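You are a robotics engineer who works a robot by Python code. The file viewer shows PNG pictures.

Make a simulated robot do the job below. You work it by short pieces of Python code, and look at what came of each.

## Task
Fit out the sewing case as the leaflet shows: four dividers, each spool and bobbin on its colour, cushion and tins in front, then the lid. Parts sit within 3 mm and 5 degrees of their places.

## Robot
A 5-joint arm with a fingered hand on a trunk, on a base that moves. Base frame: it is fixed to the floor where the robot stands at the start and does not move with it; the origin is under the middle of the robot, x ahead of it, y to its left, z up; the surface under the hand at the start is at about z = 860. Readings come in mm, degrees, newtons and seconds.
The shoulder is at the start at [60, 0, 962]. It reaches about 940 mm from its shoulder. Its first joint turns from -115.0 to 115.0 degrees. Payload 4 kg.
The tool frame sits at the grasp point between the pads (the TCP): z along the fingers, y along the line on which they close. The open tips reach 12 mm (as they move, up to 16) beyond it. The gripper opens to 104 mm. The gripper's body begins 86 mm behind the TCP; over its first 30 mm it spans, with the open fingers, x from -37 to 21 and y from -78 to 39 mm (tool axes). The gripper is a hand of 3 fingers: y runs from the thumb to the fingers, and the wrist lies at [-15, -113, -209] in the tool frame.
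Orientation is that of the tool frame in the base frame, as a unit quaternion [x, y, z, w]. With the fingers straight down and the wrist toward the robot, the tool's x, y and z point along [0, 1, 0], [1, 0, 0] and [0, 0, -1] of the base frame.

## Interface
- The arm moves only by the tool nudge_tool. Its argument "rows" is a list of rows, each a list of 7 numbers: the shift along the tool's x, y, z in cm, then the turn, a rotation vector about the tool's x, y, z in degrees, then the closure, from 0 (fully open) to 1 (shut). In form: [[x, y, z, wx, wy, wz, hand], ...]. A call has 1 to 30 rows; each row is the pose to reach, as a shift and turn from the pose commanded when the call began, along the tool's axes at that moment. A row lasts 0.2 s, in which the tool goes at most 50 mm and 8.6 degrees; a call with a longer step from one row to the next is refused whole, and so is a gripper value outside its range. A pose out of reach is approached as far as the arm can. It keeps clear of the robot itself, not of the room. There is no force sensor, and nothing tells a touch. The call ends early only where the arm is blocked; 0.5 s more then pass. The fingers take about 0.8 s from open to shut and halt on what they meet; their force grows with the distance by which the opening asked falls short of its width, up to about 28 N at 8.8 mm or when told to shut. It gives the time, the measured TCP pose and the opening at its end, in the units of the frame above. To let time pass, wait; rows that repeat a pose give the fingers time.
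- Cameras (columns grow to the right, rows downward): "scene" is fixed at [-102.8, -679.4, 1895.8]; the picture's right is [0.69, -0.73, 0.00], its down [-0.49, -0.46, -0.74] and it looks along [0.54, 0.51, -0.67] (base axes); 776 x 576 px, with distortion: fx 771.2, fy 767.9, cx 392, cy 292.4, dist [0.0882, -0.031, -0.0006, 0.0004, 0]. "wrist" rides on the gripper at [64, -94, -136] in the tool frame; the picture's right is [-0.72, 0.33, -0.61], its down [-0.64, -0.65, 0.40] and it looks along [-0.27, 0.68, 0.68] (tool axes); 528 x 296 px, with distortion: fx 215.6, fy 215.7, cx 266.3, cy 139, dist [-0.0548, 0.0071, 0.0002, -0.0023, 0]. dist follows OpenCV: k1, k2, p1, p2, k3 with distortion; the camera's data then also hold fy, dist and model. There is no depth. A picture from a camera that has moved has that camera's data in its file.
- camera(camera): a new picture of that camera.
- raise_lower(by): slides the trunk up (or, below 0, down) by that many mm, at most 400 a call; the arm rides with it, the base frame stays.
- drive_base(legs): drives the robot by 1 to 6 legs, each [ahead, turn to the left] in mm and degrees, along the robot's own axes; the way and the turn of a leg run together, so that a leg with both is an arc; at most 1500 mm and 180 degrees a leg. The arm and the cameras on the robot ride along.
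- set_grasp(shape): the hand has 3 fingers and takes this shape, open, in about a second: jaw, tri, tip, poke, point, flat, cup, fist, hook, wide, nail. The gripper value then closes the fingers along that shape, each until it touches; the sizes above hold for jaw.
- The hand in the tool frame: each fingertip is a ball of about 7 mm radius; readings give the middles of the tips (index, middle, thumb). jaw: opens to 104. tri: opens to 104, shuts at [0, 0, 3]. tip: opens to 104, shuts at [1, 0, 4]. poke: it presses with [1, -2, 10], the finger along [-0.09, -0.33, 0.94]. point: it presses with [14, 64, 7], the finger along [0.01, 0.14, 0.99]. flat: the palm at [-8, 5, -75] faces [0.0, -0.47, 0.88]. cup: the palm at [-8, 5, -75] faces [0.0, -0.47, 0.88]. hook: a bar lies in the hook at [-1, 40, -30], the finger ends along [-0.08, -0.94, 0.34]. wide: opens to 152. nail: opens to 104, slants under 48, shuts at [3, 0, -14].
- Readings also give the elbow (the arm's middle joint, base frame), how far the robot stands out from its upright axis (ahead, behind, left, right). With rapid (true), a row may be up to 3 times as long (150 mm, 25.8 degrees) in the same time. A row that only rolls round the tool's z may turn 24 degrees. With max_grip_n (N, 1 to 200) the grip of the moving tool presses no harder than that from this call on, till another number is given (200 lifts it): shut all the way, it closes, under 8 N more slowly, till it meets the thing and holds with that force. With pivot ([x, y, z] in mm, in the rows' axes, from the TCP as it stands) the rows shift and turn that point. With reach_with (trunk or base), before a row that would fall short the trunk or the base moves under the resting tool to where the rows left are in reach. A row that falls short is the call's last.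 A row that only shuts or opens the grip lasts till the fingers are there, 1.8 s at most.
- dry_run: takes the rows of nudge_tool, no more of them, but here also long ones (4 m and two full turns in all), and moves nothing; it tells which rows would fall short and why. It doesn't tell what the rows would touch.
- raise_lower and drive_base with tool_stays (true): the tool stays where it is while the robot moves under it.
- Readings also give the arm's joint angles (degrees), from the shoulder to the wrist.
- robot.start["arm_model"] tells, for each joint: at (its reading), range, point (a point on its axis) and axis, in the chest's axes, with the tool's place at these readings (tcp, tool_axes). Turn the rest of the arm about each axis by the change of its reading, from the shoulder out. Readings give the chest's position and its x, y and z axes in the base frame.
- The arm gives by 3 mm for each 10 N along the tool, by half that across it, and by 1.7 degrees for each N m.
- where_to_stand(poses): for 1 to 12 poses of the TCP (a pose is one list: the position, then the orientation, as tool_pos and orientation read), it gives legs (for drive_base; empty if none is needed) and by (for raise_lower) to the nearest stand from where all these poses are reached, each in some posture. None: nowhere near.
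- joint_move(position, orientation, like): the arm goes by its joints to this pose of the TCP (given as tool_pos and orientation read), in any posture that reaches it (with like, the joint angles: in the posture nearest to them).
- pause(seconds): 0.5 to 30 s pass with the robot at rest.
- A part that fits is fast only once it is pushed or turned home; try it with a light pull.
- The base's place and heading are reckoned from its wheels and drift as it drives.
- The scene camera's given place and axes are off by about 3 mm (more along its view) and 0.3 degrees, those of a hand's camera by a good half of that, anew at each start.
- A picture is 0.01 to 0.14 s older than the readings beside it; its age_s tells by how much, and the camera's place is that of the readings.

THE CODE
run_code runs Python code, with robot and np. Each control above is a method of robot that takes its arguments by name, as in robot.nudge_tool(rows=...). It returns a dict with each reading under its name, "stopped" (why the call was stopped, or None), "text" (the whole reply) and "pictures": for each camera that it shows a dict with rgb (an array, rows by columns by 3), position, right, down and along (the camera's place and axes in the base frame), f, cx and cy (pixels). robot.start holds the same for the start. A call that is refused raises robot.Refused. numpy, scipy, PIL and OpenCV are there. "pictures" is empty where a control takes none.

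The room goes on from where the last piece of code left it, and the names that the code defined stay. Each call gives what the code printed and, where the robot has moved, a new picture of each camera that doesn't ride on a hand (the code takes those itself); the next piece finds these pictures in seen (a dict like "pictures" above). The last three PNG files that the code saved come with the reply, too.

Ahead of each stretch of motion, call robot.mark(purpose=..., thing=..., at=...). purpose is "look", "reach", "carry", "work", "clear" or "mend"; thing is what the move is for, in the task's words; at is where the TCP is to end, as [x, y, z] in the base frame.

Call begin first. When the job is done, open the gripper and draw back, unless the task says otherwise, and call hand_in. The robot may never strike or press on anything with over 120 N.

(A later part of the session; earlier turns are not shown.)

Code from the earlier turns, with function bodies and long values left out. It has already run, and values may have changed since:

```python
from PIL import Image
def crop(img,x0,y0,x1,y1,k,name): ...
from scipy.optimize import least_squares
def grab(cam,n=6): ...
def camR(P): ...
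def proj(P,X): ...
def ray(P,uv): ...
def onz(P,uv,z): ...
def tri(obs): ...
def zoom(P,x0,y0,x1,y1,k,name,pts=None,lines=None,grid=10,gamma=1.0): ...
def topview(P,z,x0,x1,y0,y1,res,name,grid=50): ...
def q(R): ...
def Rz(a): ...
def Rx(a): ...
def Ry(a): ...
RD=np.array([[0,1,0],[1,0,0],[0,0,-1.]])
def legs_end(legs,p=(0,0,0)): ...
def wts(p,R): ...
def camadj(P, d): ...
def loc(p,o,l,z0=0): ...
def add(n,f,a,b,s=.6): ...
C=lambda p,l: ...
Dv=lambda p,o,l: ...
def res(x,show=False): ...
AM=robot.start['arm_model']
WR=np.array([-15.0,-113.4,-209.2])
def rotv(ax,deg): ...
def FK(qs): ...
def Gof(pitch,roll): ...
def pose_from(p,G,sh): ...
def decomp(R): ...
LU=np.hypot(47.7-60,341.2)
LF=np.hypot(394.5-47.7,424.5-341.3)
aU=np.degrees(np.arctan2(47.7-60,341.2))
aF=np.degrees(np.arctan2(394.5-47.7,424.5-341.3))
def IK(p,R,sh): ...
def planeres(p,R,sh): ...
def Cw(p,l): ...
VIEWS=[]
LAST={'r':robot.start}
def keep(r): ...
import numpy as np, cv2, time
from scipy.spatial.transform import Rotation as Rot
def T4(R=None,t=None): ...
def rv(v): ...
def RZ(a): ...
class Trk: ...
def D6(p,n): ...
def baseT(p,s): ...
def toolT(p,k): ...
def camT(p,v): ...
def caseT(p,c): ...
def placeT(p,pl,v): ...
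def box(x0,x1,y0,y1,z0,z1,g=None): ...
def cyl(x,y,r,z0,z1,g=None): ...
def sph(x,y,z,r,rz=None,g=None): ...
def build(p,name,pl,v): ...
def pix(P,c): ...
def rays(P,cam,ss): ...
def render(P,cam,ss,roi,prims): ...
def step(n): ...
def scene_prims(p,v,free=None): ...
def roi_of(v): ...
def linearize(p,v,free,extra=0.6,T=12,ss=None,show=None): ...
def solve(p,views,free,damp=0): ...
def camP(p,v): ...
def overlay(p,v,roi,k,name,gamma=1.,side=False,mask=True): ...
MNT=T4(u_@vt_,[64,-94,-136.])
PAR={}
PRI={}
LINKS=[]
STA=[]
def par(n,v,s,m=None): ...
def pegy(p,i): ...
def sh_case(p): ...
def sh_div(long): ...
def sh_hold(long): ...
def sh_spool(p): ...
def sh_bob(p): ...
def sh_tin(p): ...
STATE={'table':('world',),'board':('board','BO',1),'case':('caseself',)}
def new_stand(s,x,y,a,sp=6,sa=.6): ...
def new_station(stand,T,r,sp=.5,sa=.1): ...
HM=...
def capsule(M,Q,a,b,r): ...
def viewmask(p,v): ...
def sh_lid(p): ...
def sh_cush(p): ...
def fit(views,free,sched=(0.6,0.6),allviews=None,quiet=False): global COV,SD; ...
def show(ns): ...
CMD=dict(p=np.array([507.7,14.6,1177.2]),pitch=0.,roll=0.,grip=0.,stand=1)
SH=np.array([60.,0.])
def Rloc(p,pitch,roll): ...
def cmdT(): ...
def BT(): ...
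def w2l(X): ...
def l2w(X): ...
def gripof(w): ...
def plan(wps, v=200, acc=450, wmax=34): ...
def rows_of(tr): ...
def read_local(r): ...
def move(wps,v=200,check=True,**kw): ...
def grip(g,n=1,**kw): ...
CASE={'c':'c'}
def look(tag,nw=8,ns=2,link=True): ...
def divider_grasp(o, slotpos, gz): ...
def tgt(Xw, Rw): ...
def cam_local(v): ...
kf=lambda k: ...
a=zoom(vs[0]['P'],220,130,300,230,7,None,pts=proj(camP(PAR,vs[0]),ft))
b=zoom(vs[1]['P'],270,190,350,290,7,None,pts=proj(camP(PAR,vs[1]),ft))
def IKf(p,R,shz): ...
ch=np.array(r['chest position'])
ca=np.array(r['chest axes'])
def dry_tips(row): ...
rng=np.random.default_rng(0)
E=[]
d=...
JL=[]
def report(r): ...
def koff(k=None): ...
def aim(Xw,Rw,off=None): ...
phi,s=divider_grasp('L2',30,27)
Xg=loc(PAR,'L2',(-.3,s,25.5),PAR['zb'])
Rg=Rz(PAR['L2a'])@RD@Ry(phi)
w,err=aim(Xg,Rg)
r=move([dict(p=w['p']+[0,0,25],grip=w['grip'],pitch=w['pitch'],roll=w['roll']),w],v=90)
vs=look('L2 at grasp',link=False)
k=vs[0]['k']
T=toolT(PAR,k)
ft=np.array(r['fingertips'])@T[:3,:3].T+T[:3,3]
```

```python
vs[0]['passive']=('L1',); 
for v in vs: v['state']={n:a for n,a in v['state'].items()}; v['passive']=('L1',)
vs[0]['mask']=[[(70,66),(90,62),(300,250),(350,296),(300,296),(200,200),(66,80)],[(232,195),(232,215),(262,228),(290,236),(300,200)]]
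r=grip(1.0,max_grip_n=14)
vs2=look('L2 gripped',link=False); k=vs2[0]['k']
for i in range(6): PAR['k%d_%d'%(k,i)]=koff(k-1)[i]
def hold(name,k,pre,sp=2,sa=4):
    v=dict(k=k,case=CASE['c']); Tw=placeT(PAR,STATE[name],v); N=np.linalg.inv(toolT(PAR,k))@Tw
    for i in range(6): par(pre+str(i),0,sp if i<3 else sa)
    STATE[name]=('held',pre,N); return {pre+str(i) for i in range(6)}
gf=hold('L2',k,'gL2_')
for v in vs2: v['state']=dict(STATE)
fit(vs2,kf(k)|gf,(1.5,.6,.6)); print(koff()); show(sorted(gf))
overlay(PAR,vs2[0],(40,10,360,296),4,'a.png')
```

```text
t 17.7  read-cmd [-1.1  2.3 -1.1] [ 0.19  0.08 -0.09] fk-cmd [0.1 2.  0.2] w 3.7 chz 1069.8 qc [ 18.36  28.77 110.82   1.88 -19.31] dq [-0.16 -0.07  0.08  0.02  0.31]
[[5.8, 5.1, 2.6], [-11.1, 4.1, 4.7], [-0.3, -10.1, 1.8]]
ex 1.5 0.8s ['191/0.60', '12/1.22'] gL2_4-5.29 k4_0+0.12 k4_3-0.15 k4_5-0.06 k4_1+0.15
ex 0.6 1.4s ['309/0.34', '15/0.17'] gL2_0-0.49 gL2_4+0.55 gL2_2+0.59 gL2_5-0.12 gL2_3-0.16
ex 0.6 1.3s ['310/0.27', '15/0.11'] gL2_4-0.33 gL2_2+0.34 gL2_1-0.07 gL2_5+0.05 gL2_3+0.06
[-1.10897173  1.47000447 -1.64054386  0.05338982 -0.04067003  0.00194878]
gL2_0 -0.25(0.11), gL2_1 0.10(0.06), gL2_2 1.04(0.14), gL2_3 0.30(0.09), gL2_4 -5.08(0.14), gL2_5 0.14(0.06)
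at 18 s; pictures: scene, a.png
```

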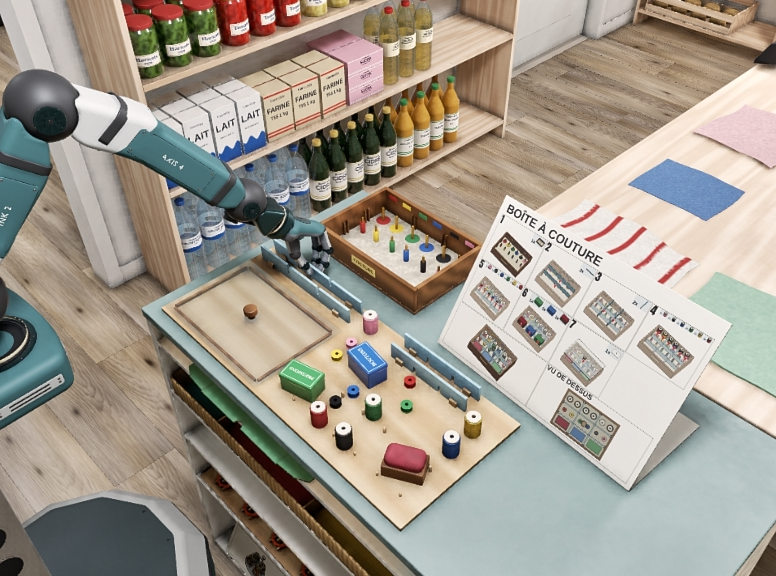

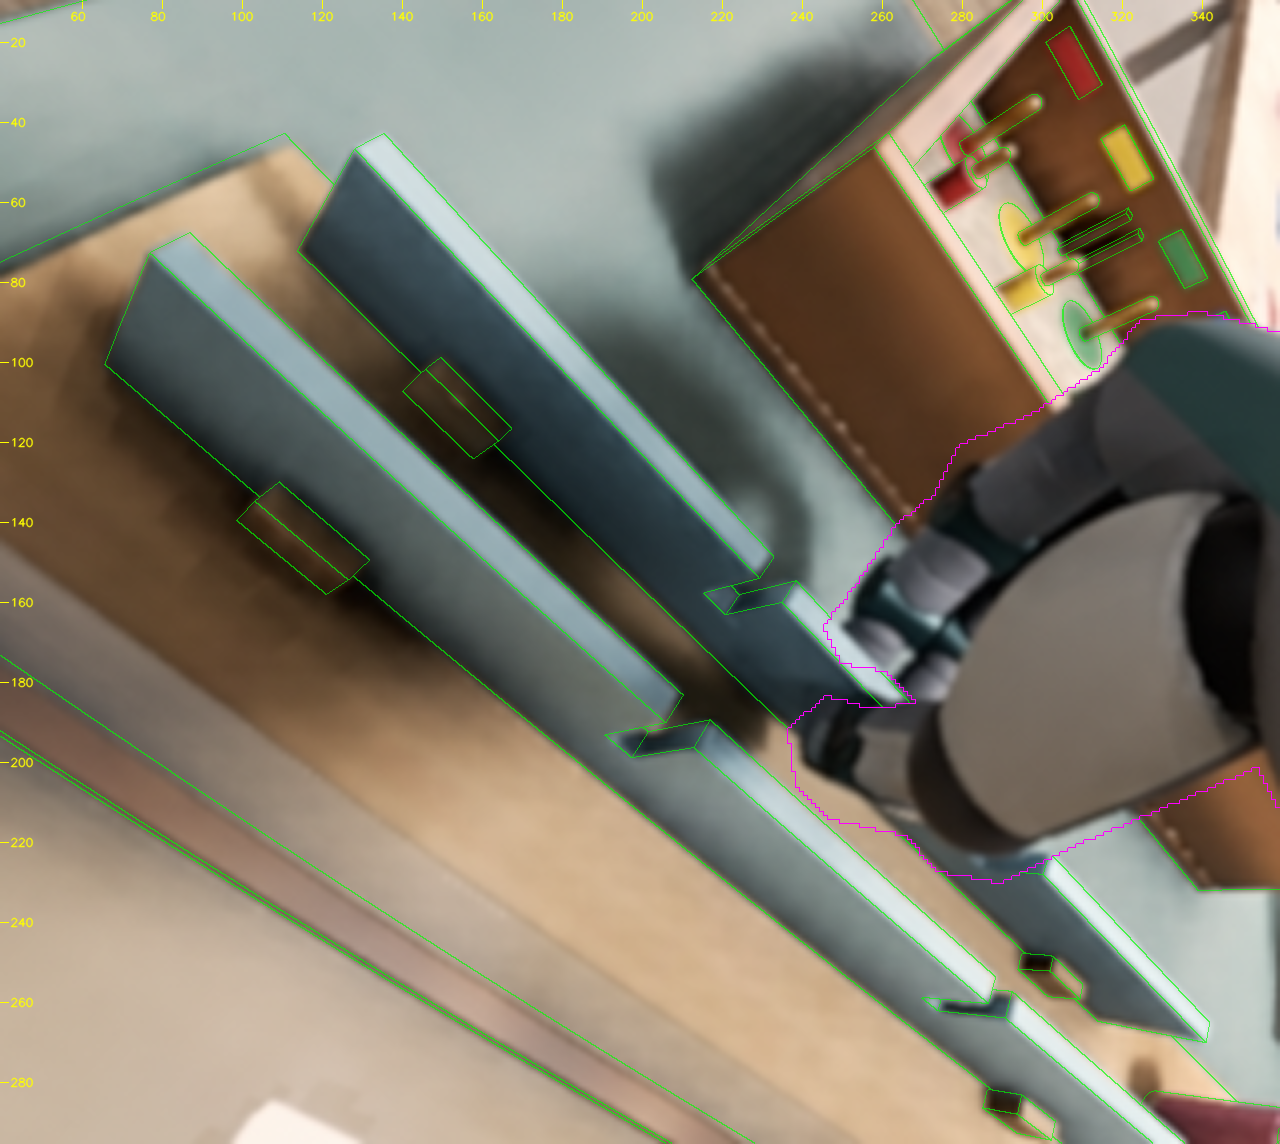

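```python
HM[4]=[[(528,128),(488,140),(470,122),(400,102),(370,96),(340,88),(325,90),(315,102),(297,115),(278,125),(270,137),(257,149),(251,162),(248,167),(264,184),(246,184),(238,194),(241,203),(251,209),(266,214),(274,221),(291,225),(305,221),(354,201),(370,232),(400,262),(428,285),(434,296),(528,296)]]
def relT(name):
    pl=STATE[name]; return pl[2]@D6(PAR,pl[1])
def pred_tool(w,off):
    return BT()@T4(rv(off[3:])@Rloc(w['p'],w['pitch'],w['roll']),w['p']+off[:3])
def solve_obj(name,Tdes,wt=(30,30,130),off=None,ref=(0,0,0),fixrot=False,rel=None):
    off=koff() if off is None else off; N=relT(name) if rel is None else rel; Di=np.linalg.inv(Tdes); ref=np.r_[ref,1]
    def err(x):
        E=Di@pred_tool(dict(p=x[:3],pitch=x[3],roll=x[4]),off)@N
        return (E@ref-ref)[:3],Rot.from_matrix(E[:3,:3]).as_rotvec(),E
    def f(x):
        a,b,E=err(x)
        if wt[2]==0: b=np.array([-E[1,2],E[0,2],0])
        return np.r_[a*10,b*wt,(x[3:]-[CMD['pitch'],CMD['roll']])*(1e3 if fixrot else 1e-3)]
    x=least_squares(f,np.r_[w2l(Tdes[:3,3]),CMD['pitch'],CMD['roll']]).x
    return dict(p=x[:3],pitch=x[3],roll=x[4]),np.round(np.degrees(err(x)[1]),2)
def slotT(x,y,z,a=0): return caseT(PAR,CASE['c'])@T4(RZ(a),[x,y,PAR['tf']+z])
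def where(name,Tdes,k=None):
    k=len(STA)-1 if k is None else k
    E=np.linalg.inv(Tdes)@placeT(PAR,STATE[name],dict(k=k,case=CASE['c']))
    print(name,'rel. to goal: pos',np.round(E[:3,3],2),'rot',np.round(np.degrees(Rot.from_matrix(E[:3,:3]).as_rotvec()),2)); return E
def see(tag,free=(),sched=(3,1.5,.6,.6),nw=8,ns=2,guess=None):
    vs=look(tag,nw,ns,link=False); k=vs[0]['k']; r=LAST['r']
    x,pf,Rq,Rf=read_local(r); T=cmdT(); cl=cam_local(vs[0])
    g=np.r_[((pf-T[:3,3])*2+(x-T[:3,3])+cl[0])/4+KB,(cl[1]+np.degrees(Rot.from_matrix(Rf@T[:3,:3].T).as_rotvec()))/2]
    for i in range(6): par('k%d_%d'%(k,i),g[i],.7 if i<3 else .1)
    fit(vs,kf(k)|set(free),sched,quiet=True); l=vs[0]['lin']['tiles']
    print('tiles',len(l),'med shift %.2f'%np.median(np.hypot(l[:,2],l[:,3])),'koff',np.round(koff(),2),'reading',np.round(g,2))
    return vs
KB=np.zeros(3)
w,e=solve_obj('L2',slotT(PAR['sx'],0,62),fixrot=True); print(w,e,CMD)
robot.mark(purpose='carry',thing='long divider',at=l2w(w['p']).round().tolist())
up=CMD['p'].copy(); up[2]=w['p'][2]+8
r=move([dict(p=CMD['p']+[0,0,14],v=50),dict(p=up,blend=22),dict(p=w['p']+[0,0,8],blend=10),w],v=160); print(r['fingertips'])
vs=see('L2 over case',gf.union(hold('L2',k,'gL2b_',2,4)) if False else ())
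```

```text
{'p': array([ 803.70351779, -244.19997497,  956.87483985]), 'pitch': np.float64(1.5306604832552493), 'roll': np.float64(-19.307923855512303)} [ 0.16 -5.13  0.12] {'p': array([ 602.75250373, -177.54912867,  895.54951989]), 'pitch': np.float64(1.5306618344987781), 'roll': np.float64(-19.307924145989258), 'grip': 1.0, 'stand': 1}
t 20.5  read-cmd [-0.7  0.6  0.7] [0.03 0.1  0.07] fk-cmd [0.1 1.  0.4] w 2.8 chz 1069.8 qc [ 18.36  59.82  43.16  38.48 -19.31] dq [-0.06  0.18 -0.46  0.52  0.11]
[[5.8, 5.1, 2.6], [-11.1, 4.1, 4.7], [0.1, -10.6, 1.9]]
tiles 200 med shift 0.54 koff [ 0.24  0.37 -0.8   0.05  0.05 -0.03] reading [ 0.1   0.59  0.69  0.14  0.13 -0.03]
at 21 s; pictures: scene
```

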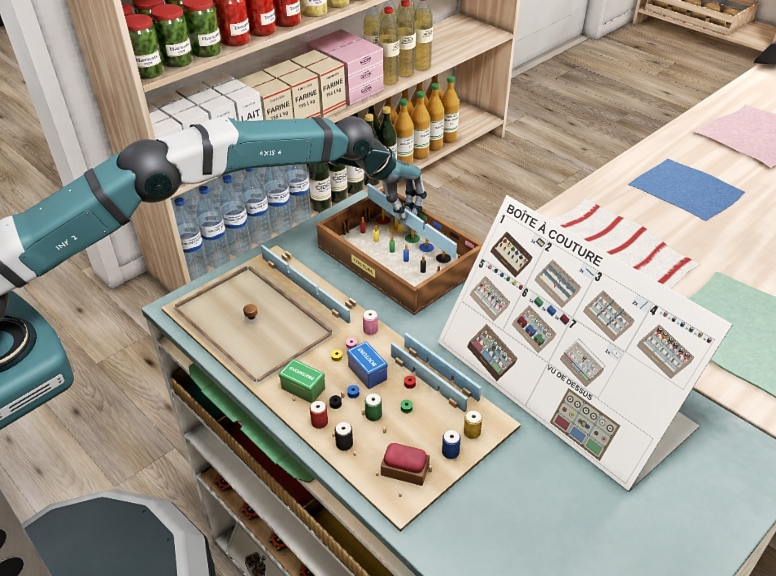

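```python
k=vs[0]['k']; gf=hold('L2',k,'gL2b_',2,4)
for v in vs: v['state']=dict(STATE)
fit(vs,kf(k)|gf,(3,1.5,.6,.6)); show(sorted(gf))
fit(VIEWS,set(PAR),(.6,.6)); 
show(sorted(gf)+sorted(kf(k))+['w%d'%i for i in range(6)]+['B1x','B1y','B1a','zb','zt','tdv','hd','Ll','nw','cx','cy','ca','L','D','tw_','sx','sy','ribg','ribw','ribd','ribh','rpeg','hpeg','rpin','hpin','hpost','px','bx'])
where('L2',slotT(PAR['sx'],0,0))
overlay(PAR,vs[0],(20,0,360,296),4,'a.png'); overlay(PAR,vs[1],(340,150,490,290),7,'b.png'); zoom(vs[0]['P'],40,40,300,260,5,'c.png',gamma=.6,grid=20)
```

```text
ex 3 0.5s ['54/1.38', '7/1.99'] gL2b_3-2.23 gL2b_5-1.40 k5_2+0.68 k5_1-0.34 k5_4+0.10
ex 1.5 0.9s ['138/0.84', '12/1.24'] k5_2-0.60 k5_1+0.24 gL2b_4+0.92 gL2b_5-0.69 k5_0+0.19
ex 0.6 1.8s ['227/0.57', '18/0.84'] gL2b_4+0.49 k5_1+0.08 gL2b_3-0.42 k5_2-0.07 k5_4-0.05
ex 0.6 1.8s ['228/0.55', '18/0.90'] gL2b_4+0.32 gL2b_1-0.07 gL2b_0+0.14 k5_2-0.02 k5_1+0.01
gL2b_0 0.21(0.33), gL2b_1 -1.23(0.13), gL2b_2 0.44(0.54), gL2b_3 -3.45(0.33), gL2b_4 2.75(0.26), gL2b_5 -2.28(0.23)
ex 0.6 16.7s ['418/0.13', '319/0.27', '436/0.12', '107/0.43', '299/0.30', '429/0.13', '219/0.34', '413/0.13', '314/0.26', '422/0.13', '227/0.58', '427/0.13'] lpw-0.46 lph+0.65 rpost+0.14 rpin+0.29 ribd-0.21
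ex 0.6 16.5s ['417/0.12', '314/0.28', '435/0.12', '107/0.40', '298/0.27', '428/0.12', '219/0.24', '413/0.13', '315/0.18', '421/0.12', '228/0.52', '426/0.13'] lpw-0.16 lph+0.39 hpin+0.36 nw+0.07 H+0.11
gL2b_0 0.41(0.97), gL2b_1 -0.81(0.93), gL2b_2 -0.15(1.12), gL2b_3 -3.16(0.33), gL2b_4 3.05(0.29), gL2b_5 -2.14(0.25), k5_0 0.17(0.55), k5_1 0.57(0.56), k5_2 0.12(0.43), k5_3 0.11(0.06), k5_4 0.07(0.08), k5_5 -0.01(0.07), w0 1.20(0.94), w1 0.85(0.96), w2 -0.39(1.05), w3 -0.08(0.06), w4 0.05(0.06), w5 0.08(0.10), B1x 43.02(1.00), B1y 414.80(1.30), B1a -0.26(0.10), zb 867.13(1.18), zt 860.06(1.19), tdv 5.32(0.02), hd 33.68(0.07), Ll 269.55(0.35), nw 3.30(0.06), cx 813.71(1.16), cy 161.10(1.24), ca -3.30(0.11), L 288.65(0.35), D 198.79(0.26), tw_ 8.84(0.04), sx 30.14(0.10), sy 45.38(0.08), ribg 2.91(0.11), ribw 4.20(0.19), ribd 5.00(0.10), ribh 33.61(0.38), rpeg 2.91(0.14), hpeg 35.91(0.32), rpin 2.58(0.11), hpin 40.19(0.24), hpost 26.15(0.20), px 59.95(0.15), bx -0.44(0.10)
L2 rel. to goal: pos [ 1.75 -2.33 63.02] rot [-2.86 -1.96 -2.16]
at 21 s; pictures: a.png, b.png, c.png
```

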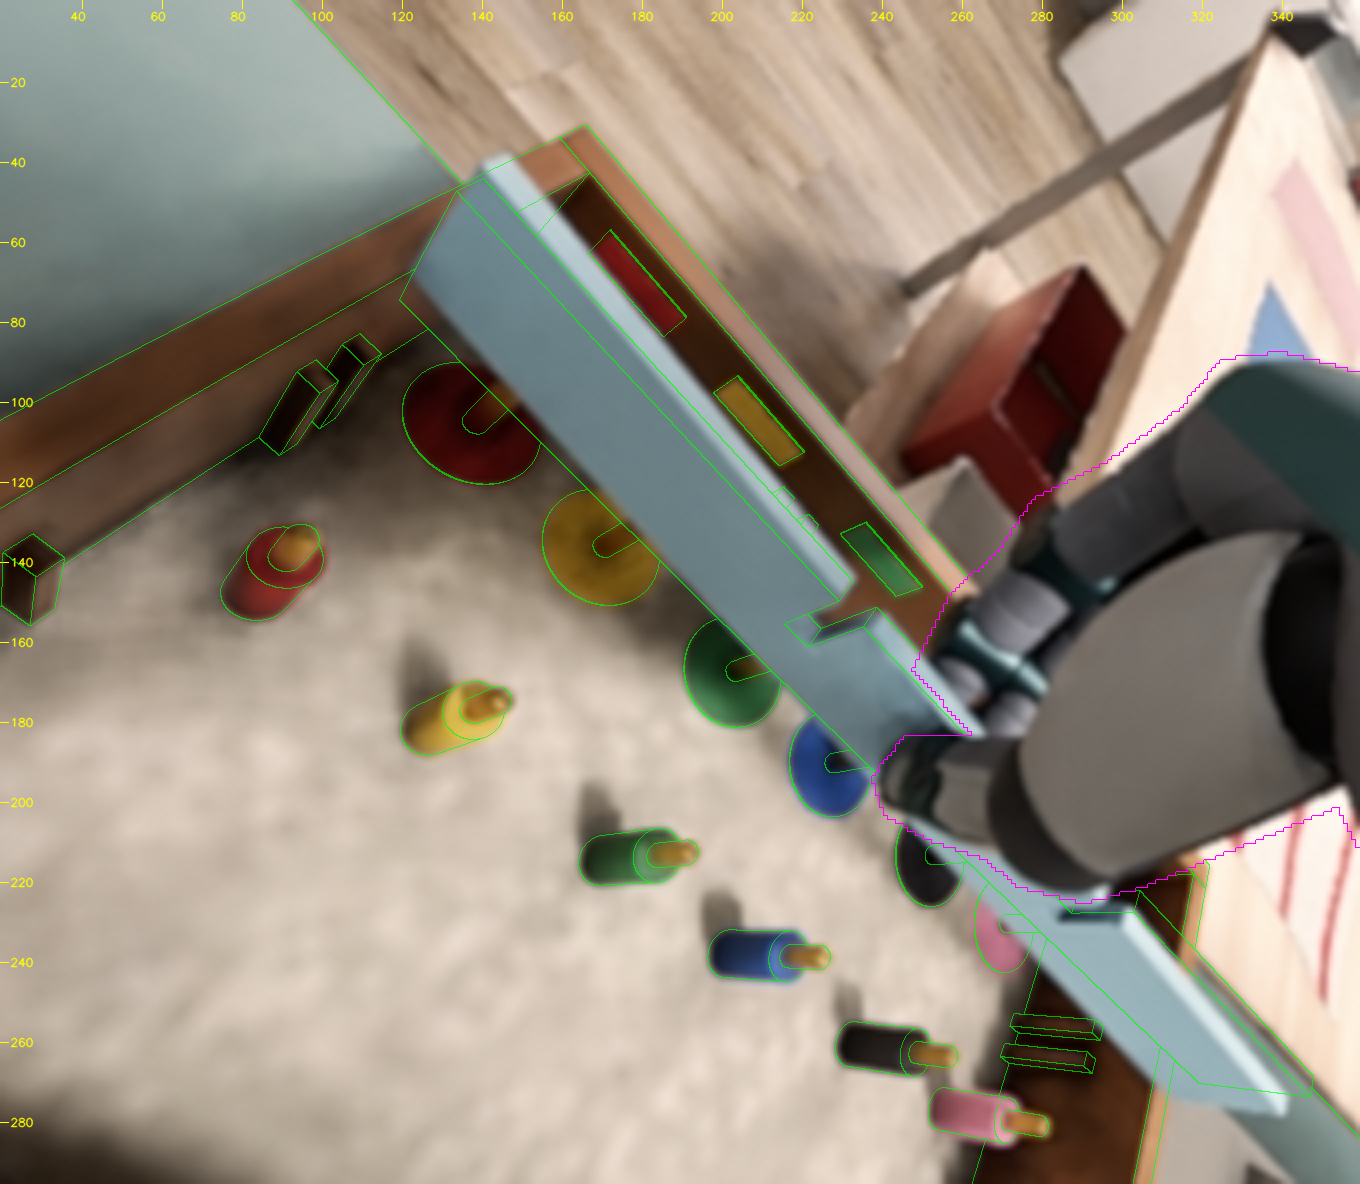

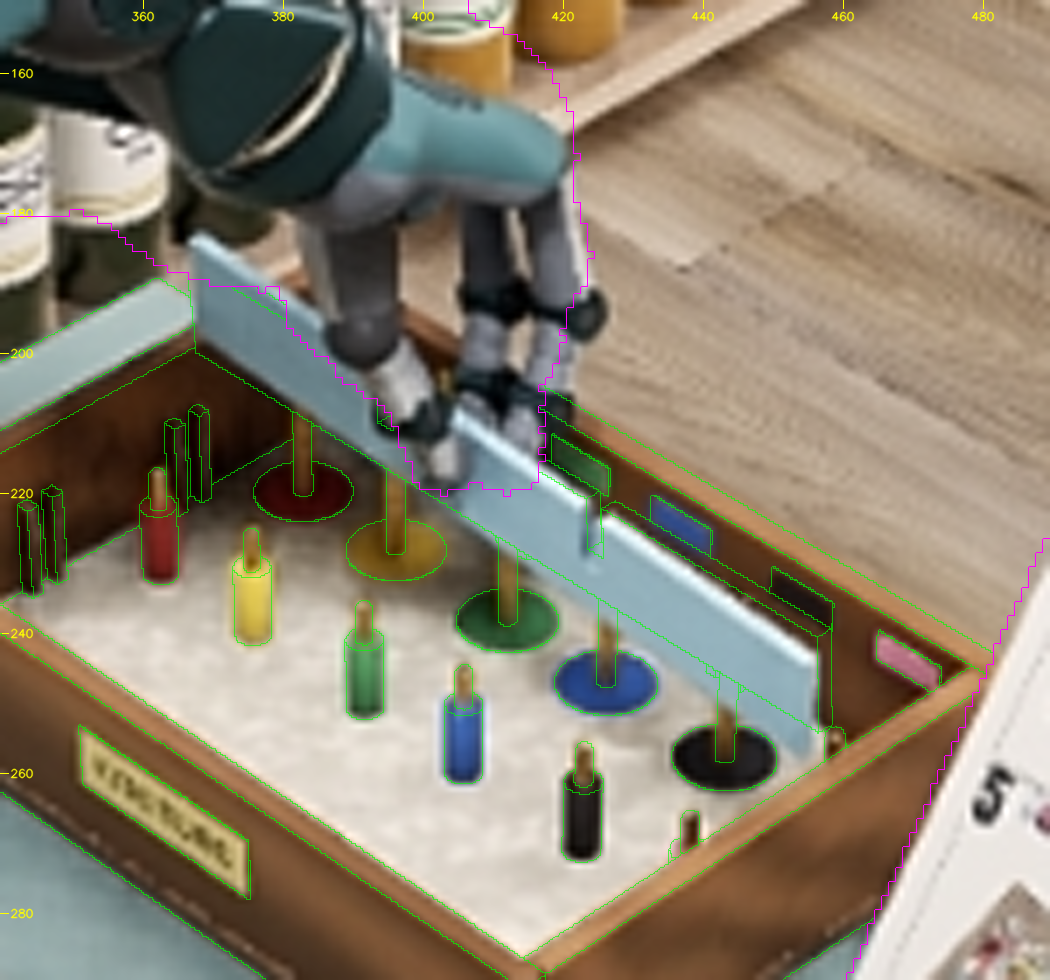

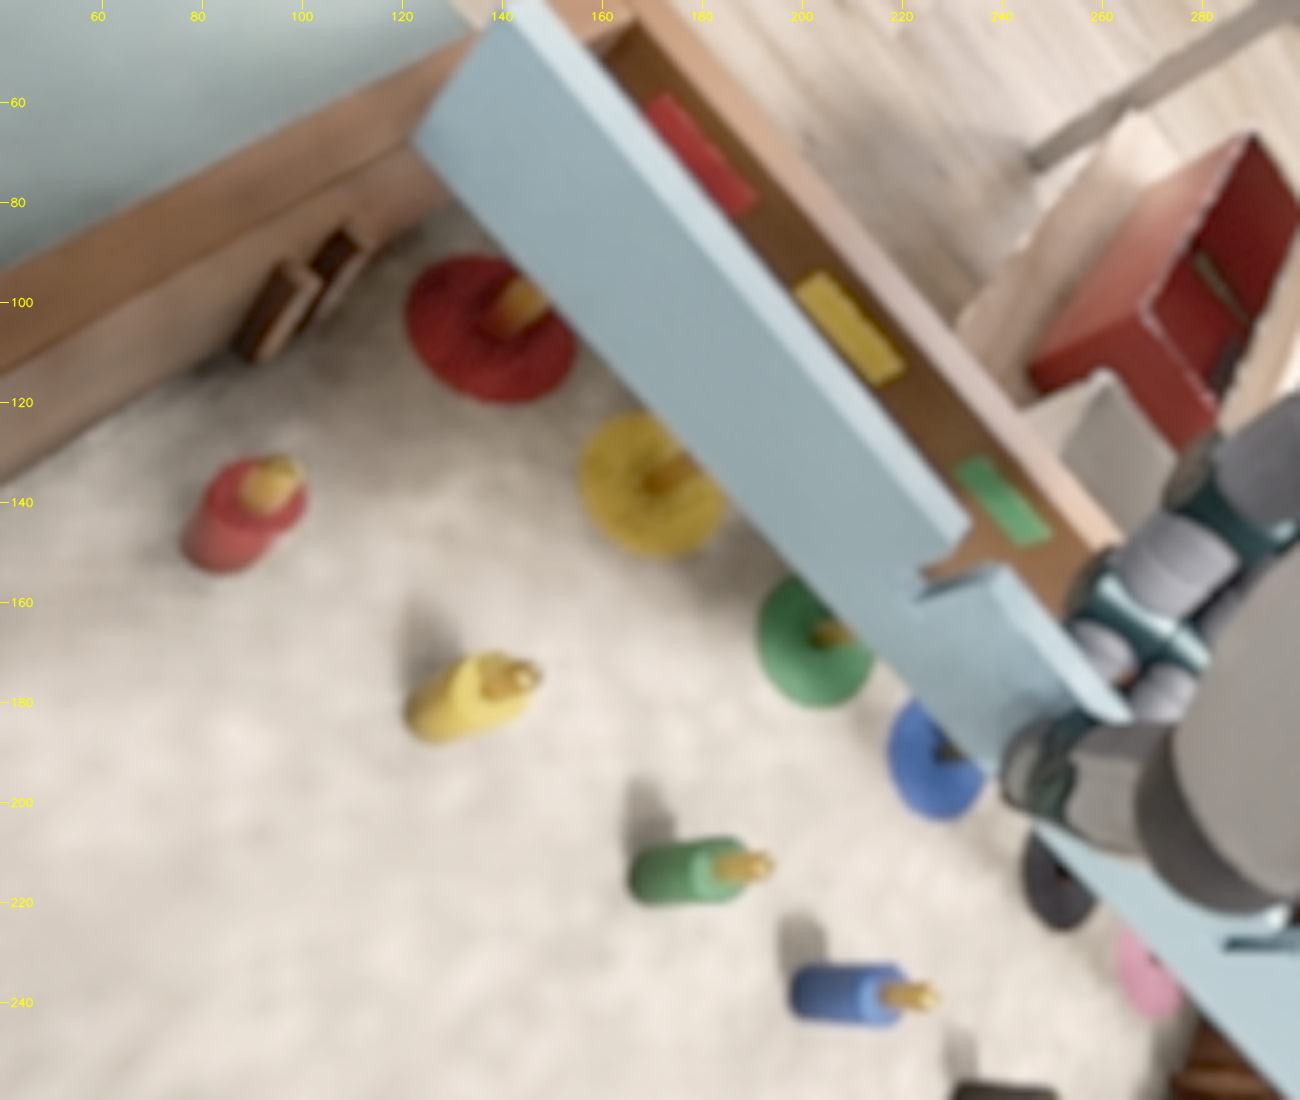

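```python
def pnp(name,obs,prior=(4,8)):
    pre=STATE[name][1]; ns=[pre+str(i) for i in range(6)]
    def f(x):
        pp=dict(PAR); pp.update(zip(ns,x)); r=[x/np.repeat(prior,3)]
        for v,l,uv in obs:
            X=placeT(pp,STATE[name],v)@np.r_[l,1]; r.append((proj(camP(pp,v),X[:3])-uv)/.7)
        return np.concatenate(r)
    o=least_squares(f,np.zeros(6)); PAR.update(zip(ns,o.x)); print('pnp',o.x.round(2),(o.fun[6:]*.7).round(1))
Y=PAR['Ll']/2; h=PAR['hd']; t=2.6
pnp('L2',[(vs[0],(-t,Y,h),(140,40.5)),(vs[0],(t,Y,h),(146.5,37)),(vs[0],(-t,Y,0),(122,67)),(vs[0],(-t,-Y,h),(340,278.5)),(vs[0],(-t,-Y,0),(313,273.5)),
 (vs[1],(0,Y,h),(367.7,183)),(vs[1],(0,-Y,h),(456,243.5)),(vs[1],(-t,-Y,0),(455,258)),(vs[1],(-t,Y,0),(367.5,198))])
for n in gf: PRI[n]=(PAR[n],3)
KN=9
fit(vs,kf(k)|gf,(1.5,.6,.6,.6)); show(sorted(gf))
fit(vs,set(PAR),(.6,.6)); 
show(sorted(gf)+sorted(kf(k))+['w%d'%i for i in range(6)]+['B1x','B1y','B1a','zb','zt','tdv','hd','Ll','nw','cx','cy','ca','L','D','tw_','sx','sy','ribg','ribw','ribd','ribh','rpeg','hpeg','rpin','hpin','hpost','px','bx'])
where('L2',slotT(PAR['sx'],0,0))
overlay(PAR,vs[0],(20,0,360,296),4,'a.png'); overlay(PAR,vs[1],(340,150,490,290),7,'b.png');
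```

```text
pnp [-1.27  0.7  -0.05 -0.3   2.93 -3.57] [-0.2 -0.2  0.2  0.6  0.3  0.1  0.5 -0.5 -0.4 -0.1 -0.2  0.3 -0.5  0.4
 -0.9 -0.4 -0.1 -1.3]
ex 1.5 1.0s ['141/0.52', '12/0.35'] gL2b_4+1.76 gL2b_0-0.79 gL2b_1+0.24 gL2b_5-0.22 gL2b_2-0.38
ex 0.6 1.8s ['230/0.32', '18/0.10'] gL2b_0-0.18 gL2b_4+0.23 k5_5+0.03 gL2b_5-0.07 gL2b_3-0.05
ex 0.6 1.9s ['231/0.30', '18/0.11'] gL2b_4+0.03 gL2b_2-0.03 k5_5+0.01 gL2b_1+0.01 k5_0-0.01
ex 0.6 1.8s ['231/0.31', '18/0.13'] gL2b_0-0.01 gL2b_2+0.02 k5_5+0.00 k5_4-0.00 k5_3+0.00
gL2b_0 -2.26(0.07), gL2b_1 0.95(0.07), gL2b_2 -0.44(0.12), gL2b_3 -0.48(0.09), gL2b_4 4.95(0.10), gL2b_5 -3.87(0.06)
ex 0.6 3.4s ['231/0.30', '426/0.12'] tdv+0.02 bx+0.08 nw+0.04 px+0.08 tf-0.06
ex 0.6 2.9s ['230/0.30', '426/0.12'] bx+0.02 px+0.02 tf-0.01 nw+0.01 sx-0.01
gL2b_0 -2.03(1.00), gL2b_1 0.74(0.99), gL2b_2 -0.47(1.15), gL2b_3 -0.49(0.11), gL2b_4 4.93(0.13), gL2b_5 -3.87(0.12), k5_0 0.20(0.55), k5_1 0.56(0.56), k5_2 0.07(0.43), k5_3 0.10(0.06), k5_4 0.08(0.07), k5_5 0.01(0.06), w0 0.99(1.00), w1 1.08(1.02), w2 -0.37(1.13), w3 -0.07(0.06), w4 0.05(0.06), w5 0.08(0.10), B1x 43.06(1.00), B1y 414.70(1.30), B1a -0.25(0.10), zb 867.12(1.26), zt 860.05(1.27), tdv 5.34(0.02), hd 33.69(0.07), Ll 269.53(0.35), nw 3.35(0.06), cx 813.86(1.21), cy 160.88(1.28), ca -3.29(0.11), L 288.63(0.35), D 198.78(0.26), tw_ 8.84(0.04), sx 30.08(0.10), sy 45.38(0.08), ribg 2.91(0.11), ribw 4.14(0.19), ribd 5.02(0.09), ribh 33.72(0.38), rpeg 2.93(0.13), hpeg 35.94(0.32), rpin 2.57(0.11), hpin 40.33(0.23), hpost 26.21(0.20), px 60.05(0.15), bx -0.34(0.10)
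L2 rel. to goal: pos [-0.66 -0.54 62.53] rot [-0.13 -0.07 -3.75]
at 21 s; pictures: a.png, b.png
```

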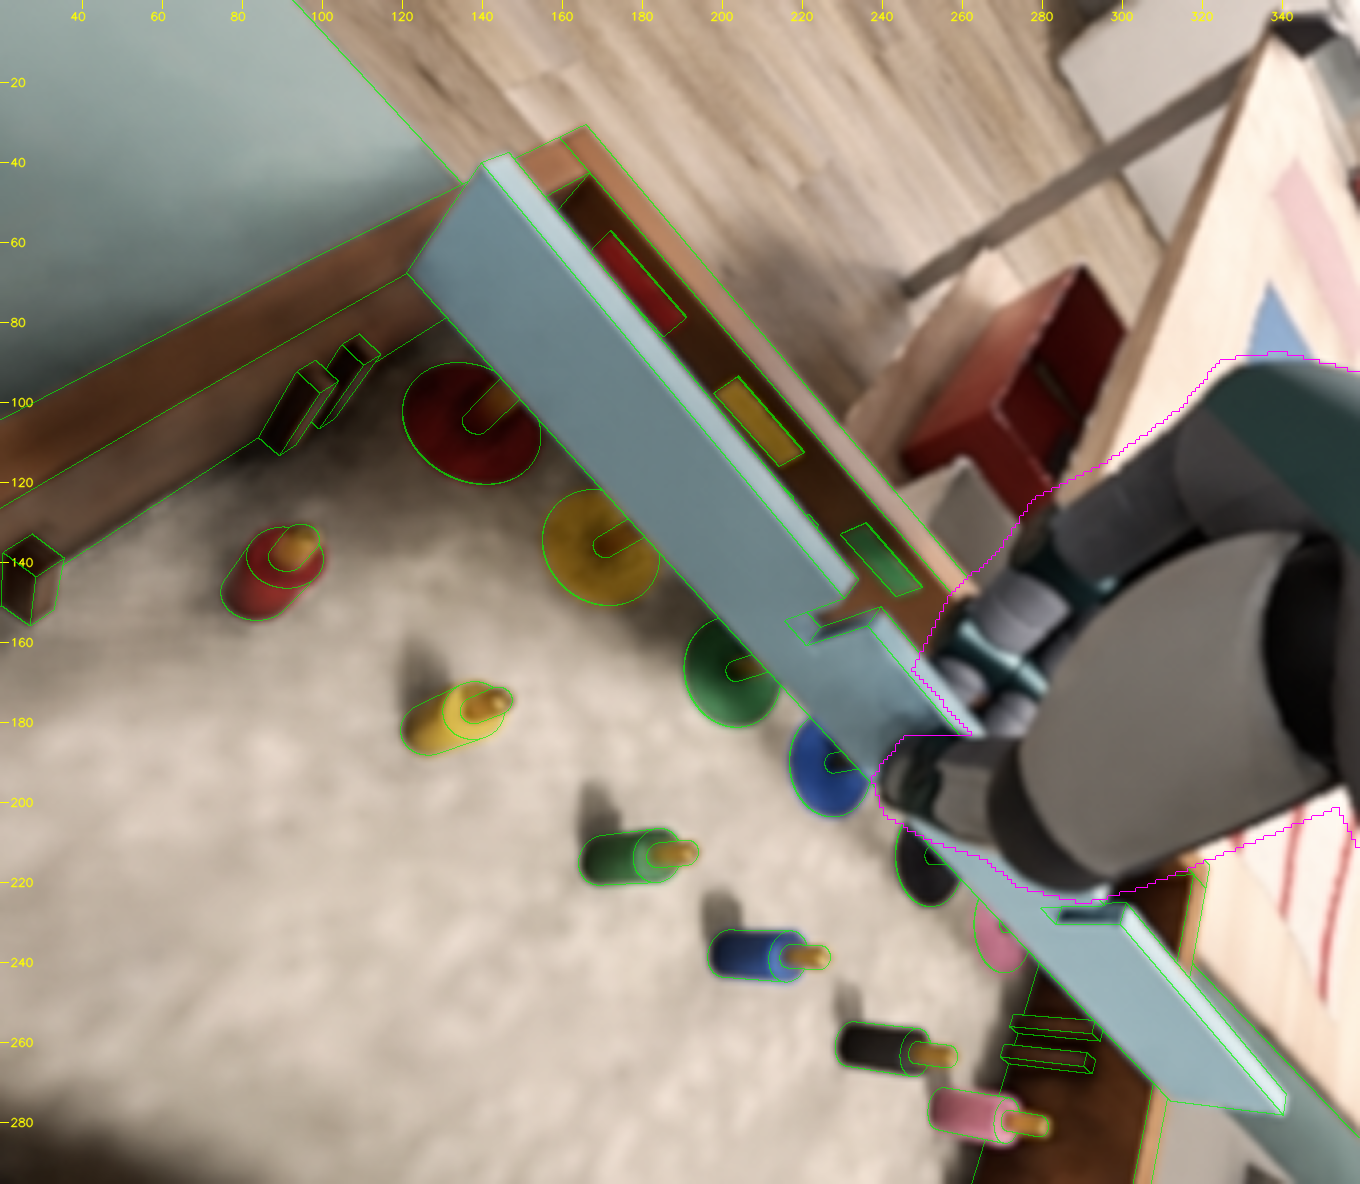

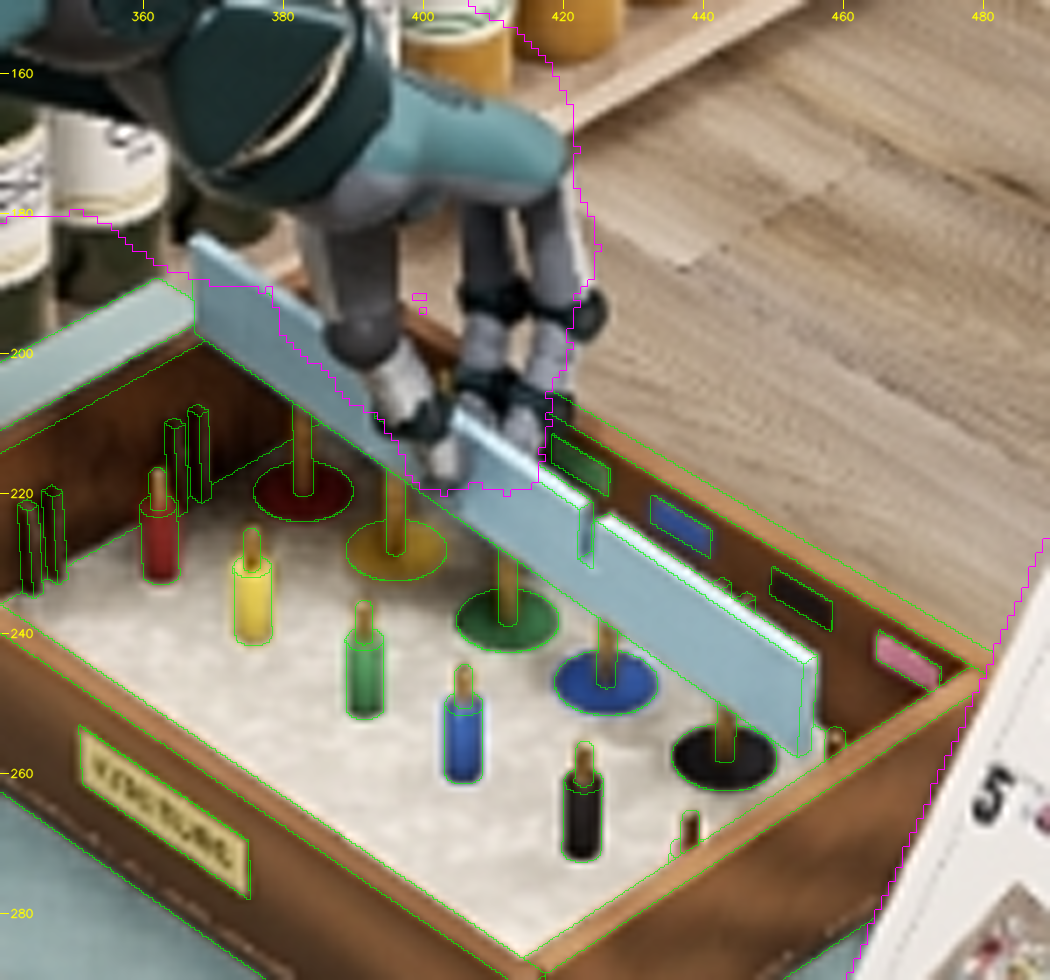

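```python
robot.mark(purpose='carry',thing='long divider',at=slotT(PAR['sx'],10,27)[:3,3].round().tolist())
r=grip(1.0,n=2,max_grip_n=6)
def regrip(name,pre,k=None):
    k=len(STA)-1 if k is None else k
    return hold(name,k,pre,2,3)
gf=regrip('L2','gL2c_')
vs=see('L2 eased',gf,(3,3,1.5,1.5,.6,.6)); show(sorted(gf)); where('L2',slotT(PAR['sx'],0,0))
overlay(PAR,vs[0],(20,0,360,296),3,'a.png');
```

```text
t 21.3  read-cmd [-0.8  0.4  1.1] [ 0.12  0.01 -0.  ] fk-cmd [0.4 0.9 1.9] w 1.6 chz 1069.8 qc [ 18.36  59.82  43.16  38.48 -19.31] dq [-0.06 -0.02 -0.26  0.32  0.11]
[[5.3, 6.7, 3.8], [-11.1, 4.1, 4.7], [-0.7, -10.1, 3.4]]
tiles 229 med shift 0.31 koff [ 0.02  0.29  0.33  0.07 -0.02 -0.01] reading [ 0.15  0.46  1.63  0.09 -0.01 -0.03]
gL2c_0 -1.59(0.08), gL2c_1 -0.79(0.07), gL2c_2 -0.26(0.11), gL2c_3 -1.14(0.07), gL2c_4 2.71(0.10), gL2c_5 -1.60(0.06)
L2 rel. to goal: pos [-2.41 -1.52 62.53] rot [-1.2   2.58 -5.37]
at 21 s; pictures: scene, a.png
```

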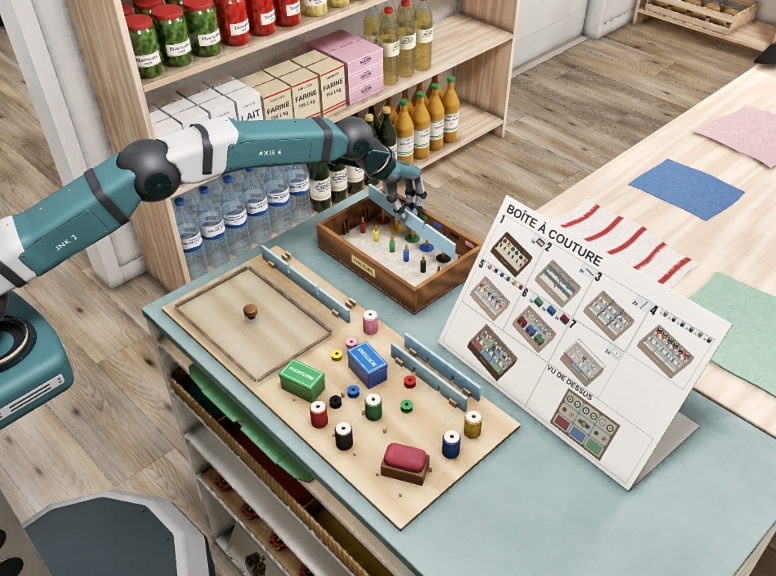

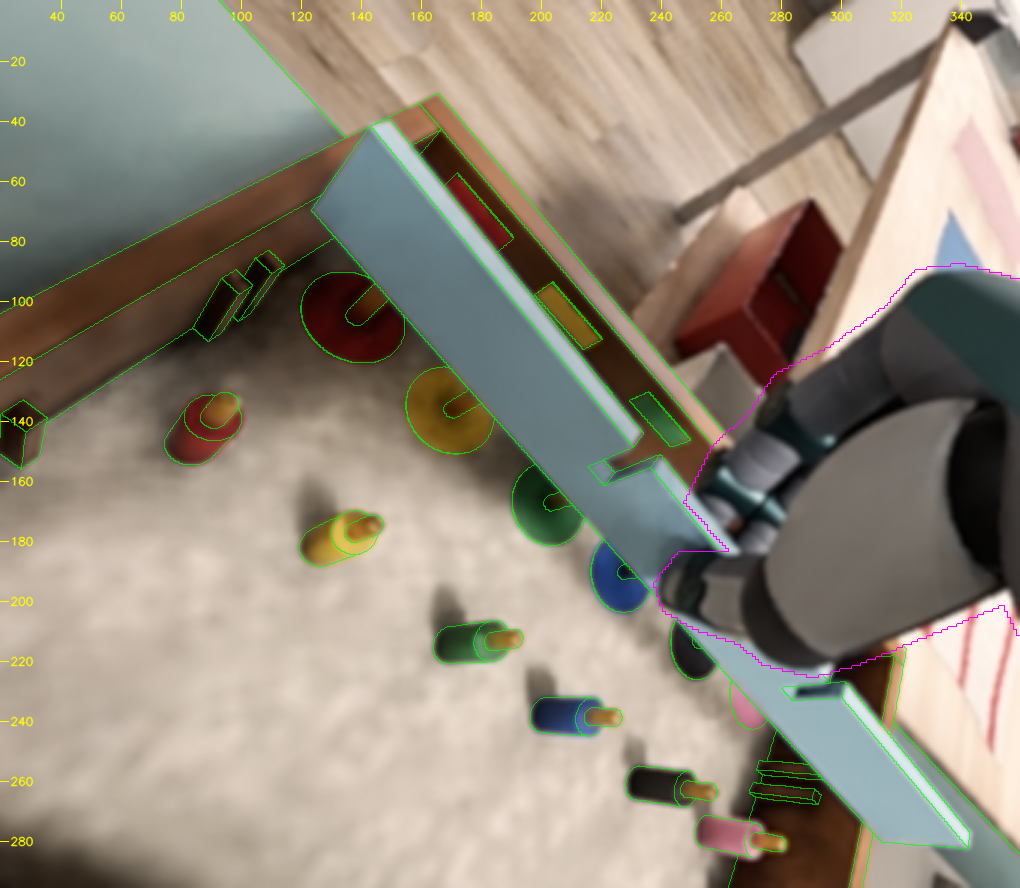

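```python
r=grip(1.0,n=2,max_grip_n=200)
gf=regrip('L2','gL2d_'); PAR['gL2d_5']=2; PAR['gL2d_4']=-2; PAR['gL2d_0']=1.5
vs=see('L2 firm',gf,(3,3,3,1.5,1.5,.6,.6)); show(sorted(gf)); where('L2',slotT(PAR['sx'],0,0))
overlay(PAR,vs[0],(20,0,360,296),3,'a.png');
```

```text
t 22.2  read-cmd [-0.8  0.4  1.1] [ 0.12  0.01 -0.  ] fk-cmd [0.4 0.9 1.9] w 0.1 chz 1069.8 qc [ 18.36  59.82  43.16  38.48 -19.31] dq [-0.06 -0.02 -0.26  0.32  0.11]
[[4.0, 6.0, 3.7], [-14.1, 2.2, 3.0], [0.0, -8.3, 2.4]]
tiles 228 med shift 0.62 koff [-0.02  0.35  0.32  0.02 -0.04 -0.01] reading [ 0.15  0.46  1.63  0.09 -0.01 -0.03]
gL2d_0 -0.22(0.33), gL2d_1 -0.40(0.24), gL2d_2 2.29(0.39), gL2d_3 -0.86(0.28), gL2d_4 -1.17(0.42), gL2d_5 -2.06(0.27)
L2 rel. to goal: pos [-2.59 -1.81 64.84] rot [-2.21  1.4  -7.4 ]
at 22 s; pictures: scene, a.png
```

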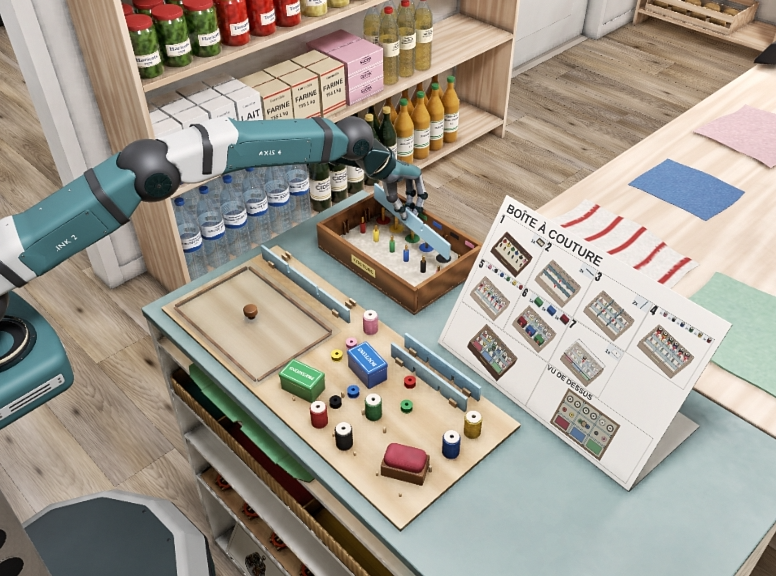

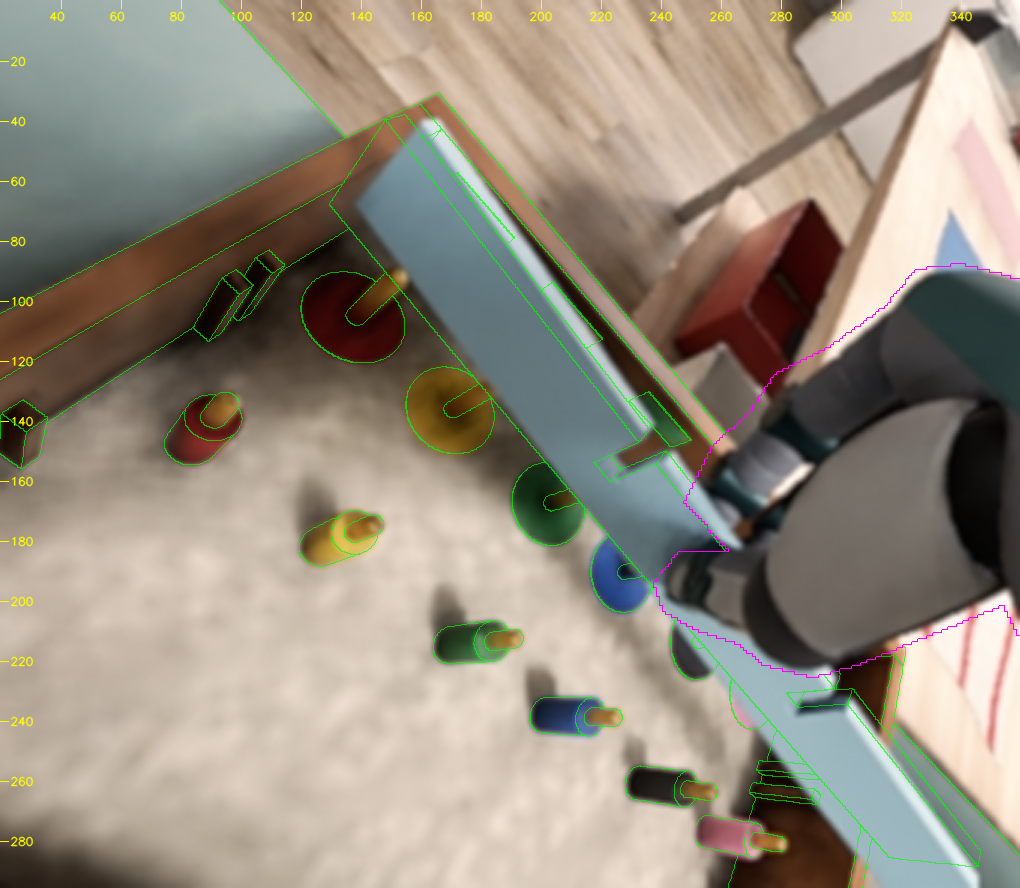

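```python
def auto_obj(name,vs,cands,ex=3):
    pass
zoom(vs[0]['P'],120,20,360,296,4,'b.png',grid=20); zoom(vs[1]['P'],355,165,470,280,8,'c.png')
pnp('L2',[(vs[0],(-t,Y,h),(159.3,40)),(vs[0],(t,Y,h),(165.5,38.5)),(vs[0],(-t,Y,0),(138.5,67.5)),(vs[0],(-t,-Y,h),(345,294.5)),(vs[0],(-t,-PAR['sy']-3.3,h),(300,235)),(vs[0],(-t,PAR['sy']-3.3,h),(240,152.5))],(6,10))
for n in gf: PRI[n]=(PAR[n],3)
k=vs[0]['k']; fit(vs,kf(k)|gf,(3,1.5,1.5,.6,.6)); show(sorted(gf)); where('L2',slotT(PAR['sx'],0,0))
overlay(PAR,vs[0],(20,0,360,296),3,'a.png');
```

```text
pnp [ 0.36 -1.54  0.46 -1.09  1.6  -5.37] [ 0.   0.  -0.3  0.5  0.  -0.2 -0.6 -0.   0.9  0.4 -0.1 -0.7]
ex 3 0.7s ['53/1.16', '7/1.13'] gL2d_0-1.90 gL2d_4+2.53 k7_1-0.34 k7_2+0.59 k7_4+0.06
ex 1.5 1.0s ['137/0.51', '11/0.21'] k7_2-0.54 k7_1+0.27 gL2d_5-0.26 gL2d_1+0.18 k7_0+0.20
ex 1.5 0.9s ['137/0.37', '11/0.21'] gL2d_0-0.16 gL2d_5-0.15 gL2d_3-0.13 k7_2-0.09 gL2d_2+0.10
ex 0.6 2.2s ['228/0.29', '15/0.15'] k7_5+0.04 k7_0-0.09 gL2d_3-0.08 k7_2+0.06 gL2d_5-0.06
ex 0.6 1.9s ['225/0.31', '15/0.13'] gL2d_0-0.02 k7_5+0.01 gL2d_3-0.02 gL2d_2+0.02 gL2d_5-0.01
gL2d_0 -1.87(0.10), gL2d_1 -1.39(0.09), gL2d_2 0.87(0.12), gL2d_3 -1.22(0.09), gL2d_4 4.19(0.12), gL2d_5 -6.06(0.09)
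L2 rel. to goal: pos [-4.33 -2.67 63.55] rot [ -2.44   6.77 -11.45]
at 22 s; pictures: b.png, c.png, a.png
```

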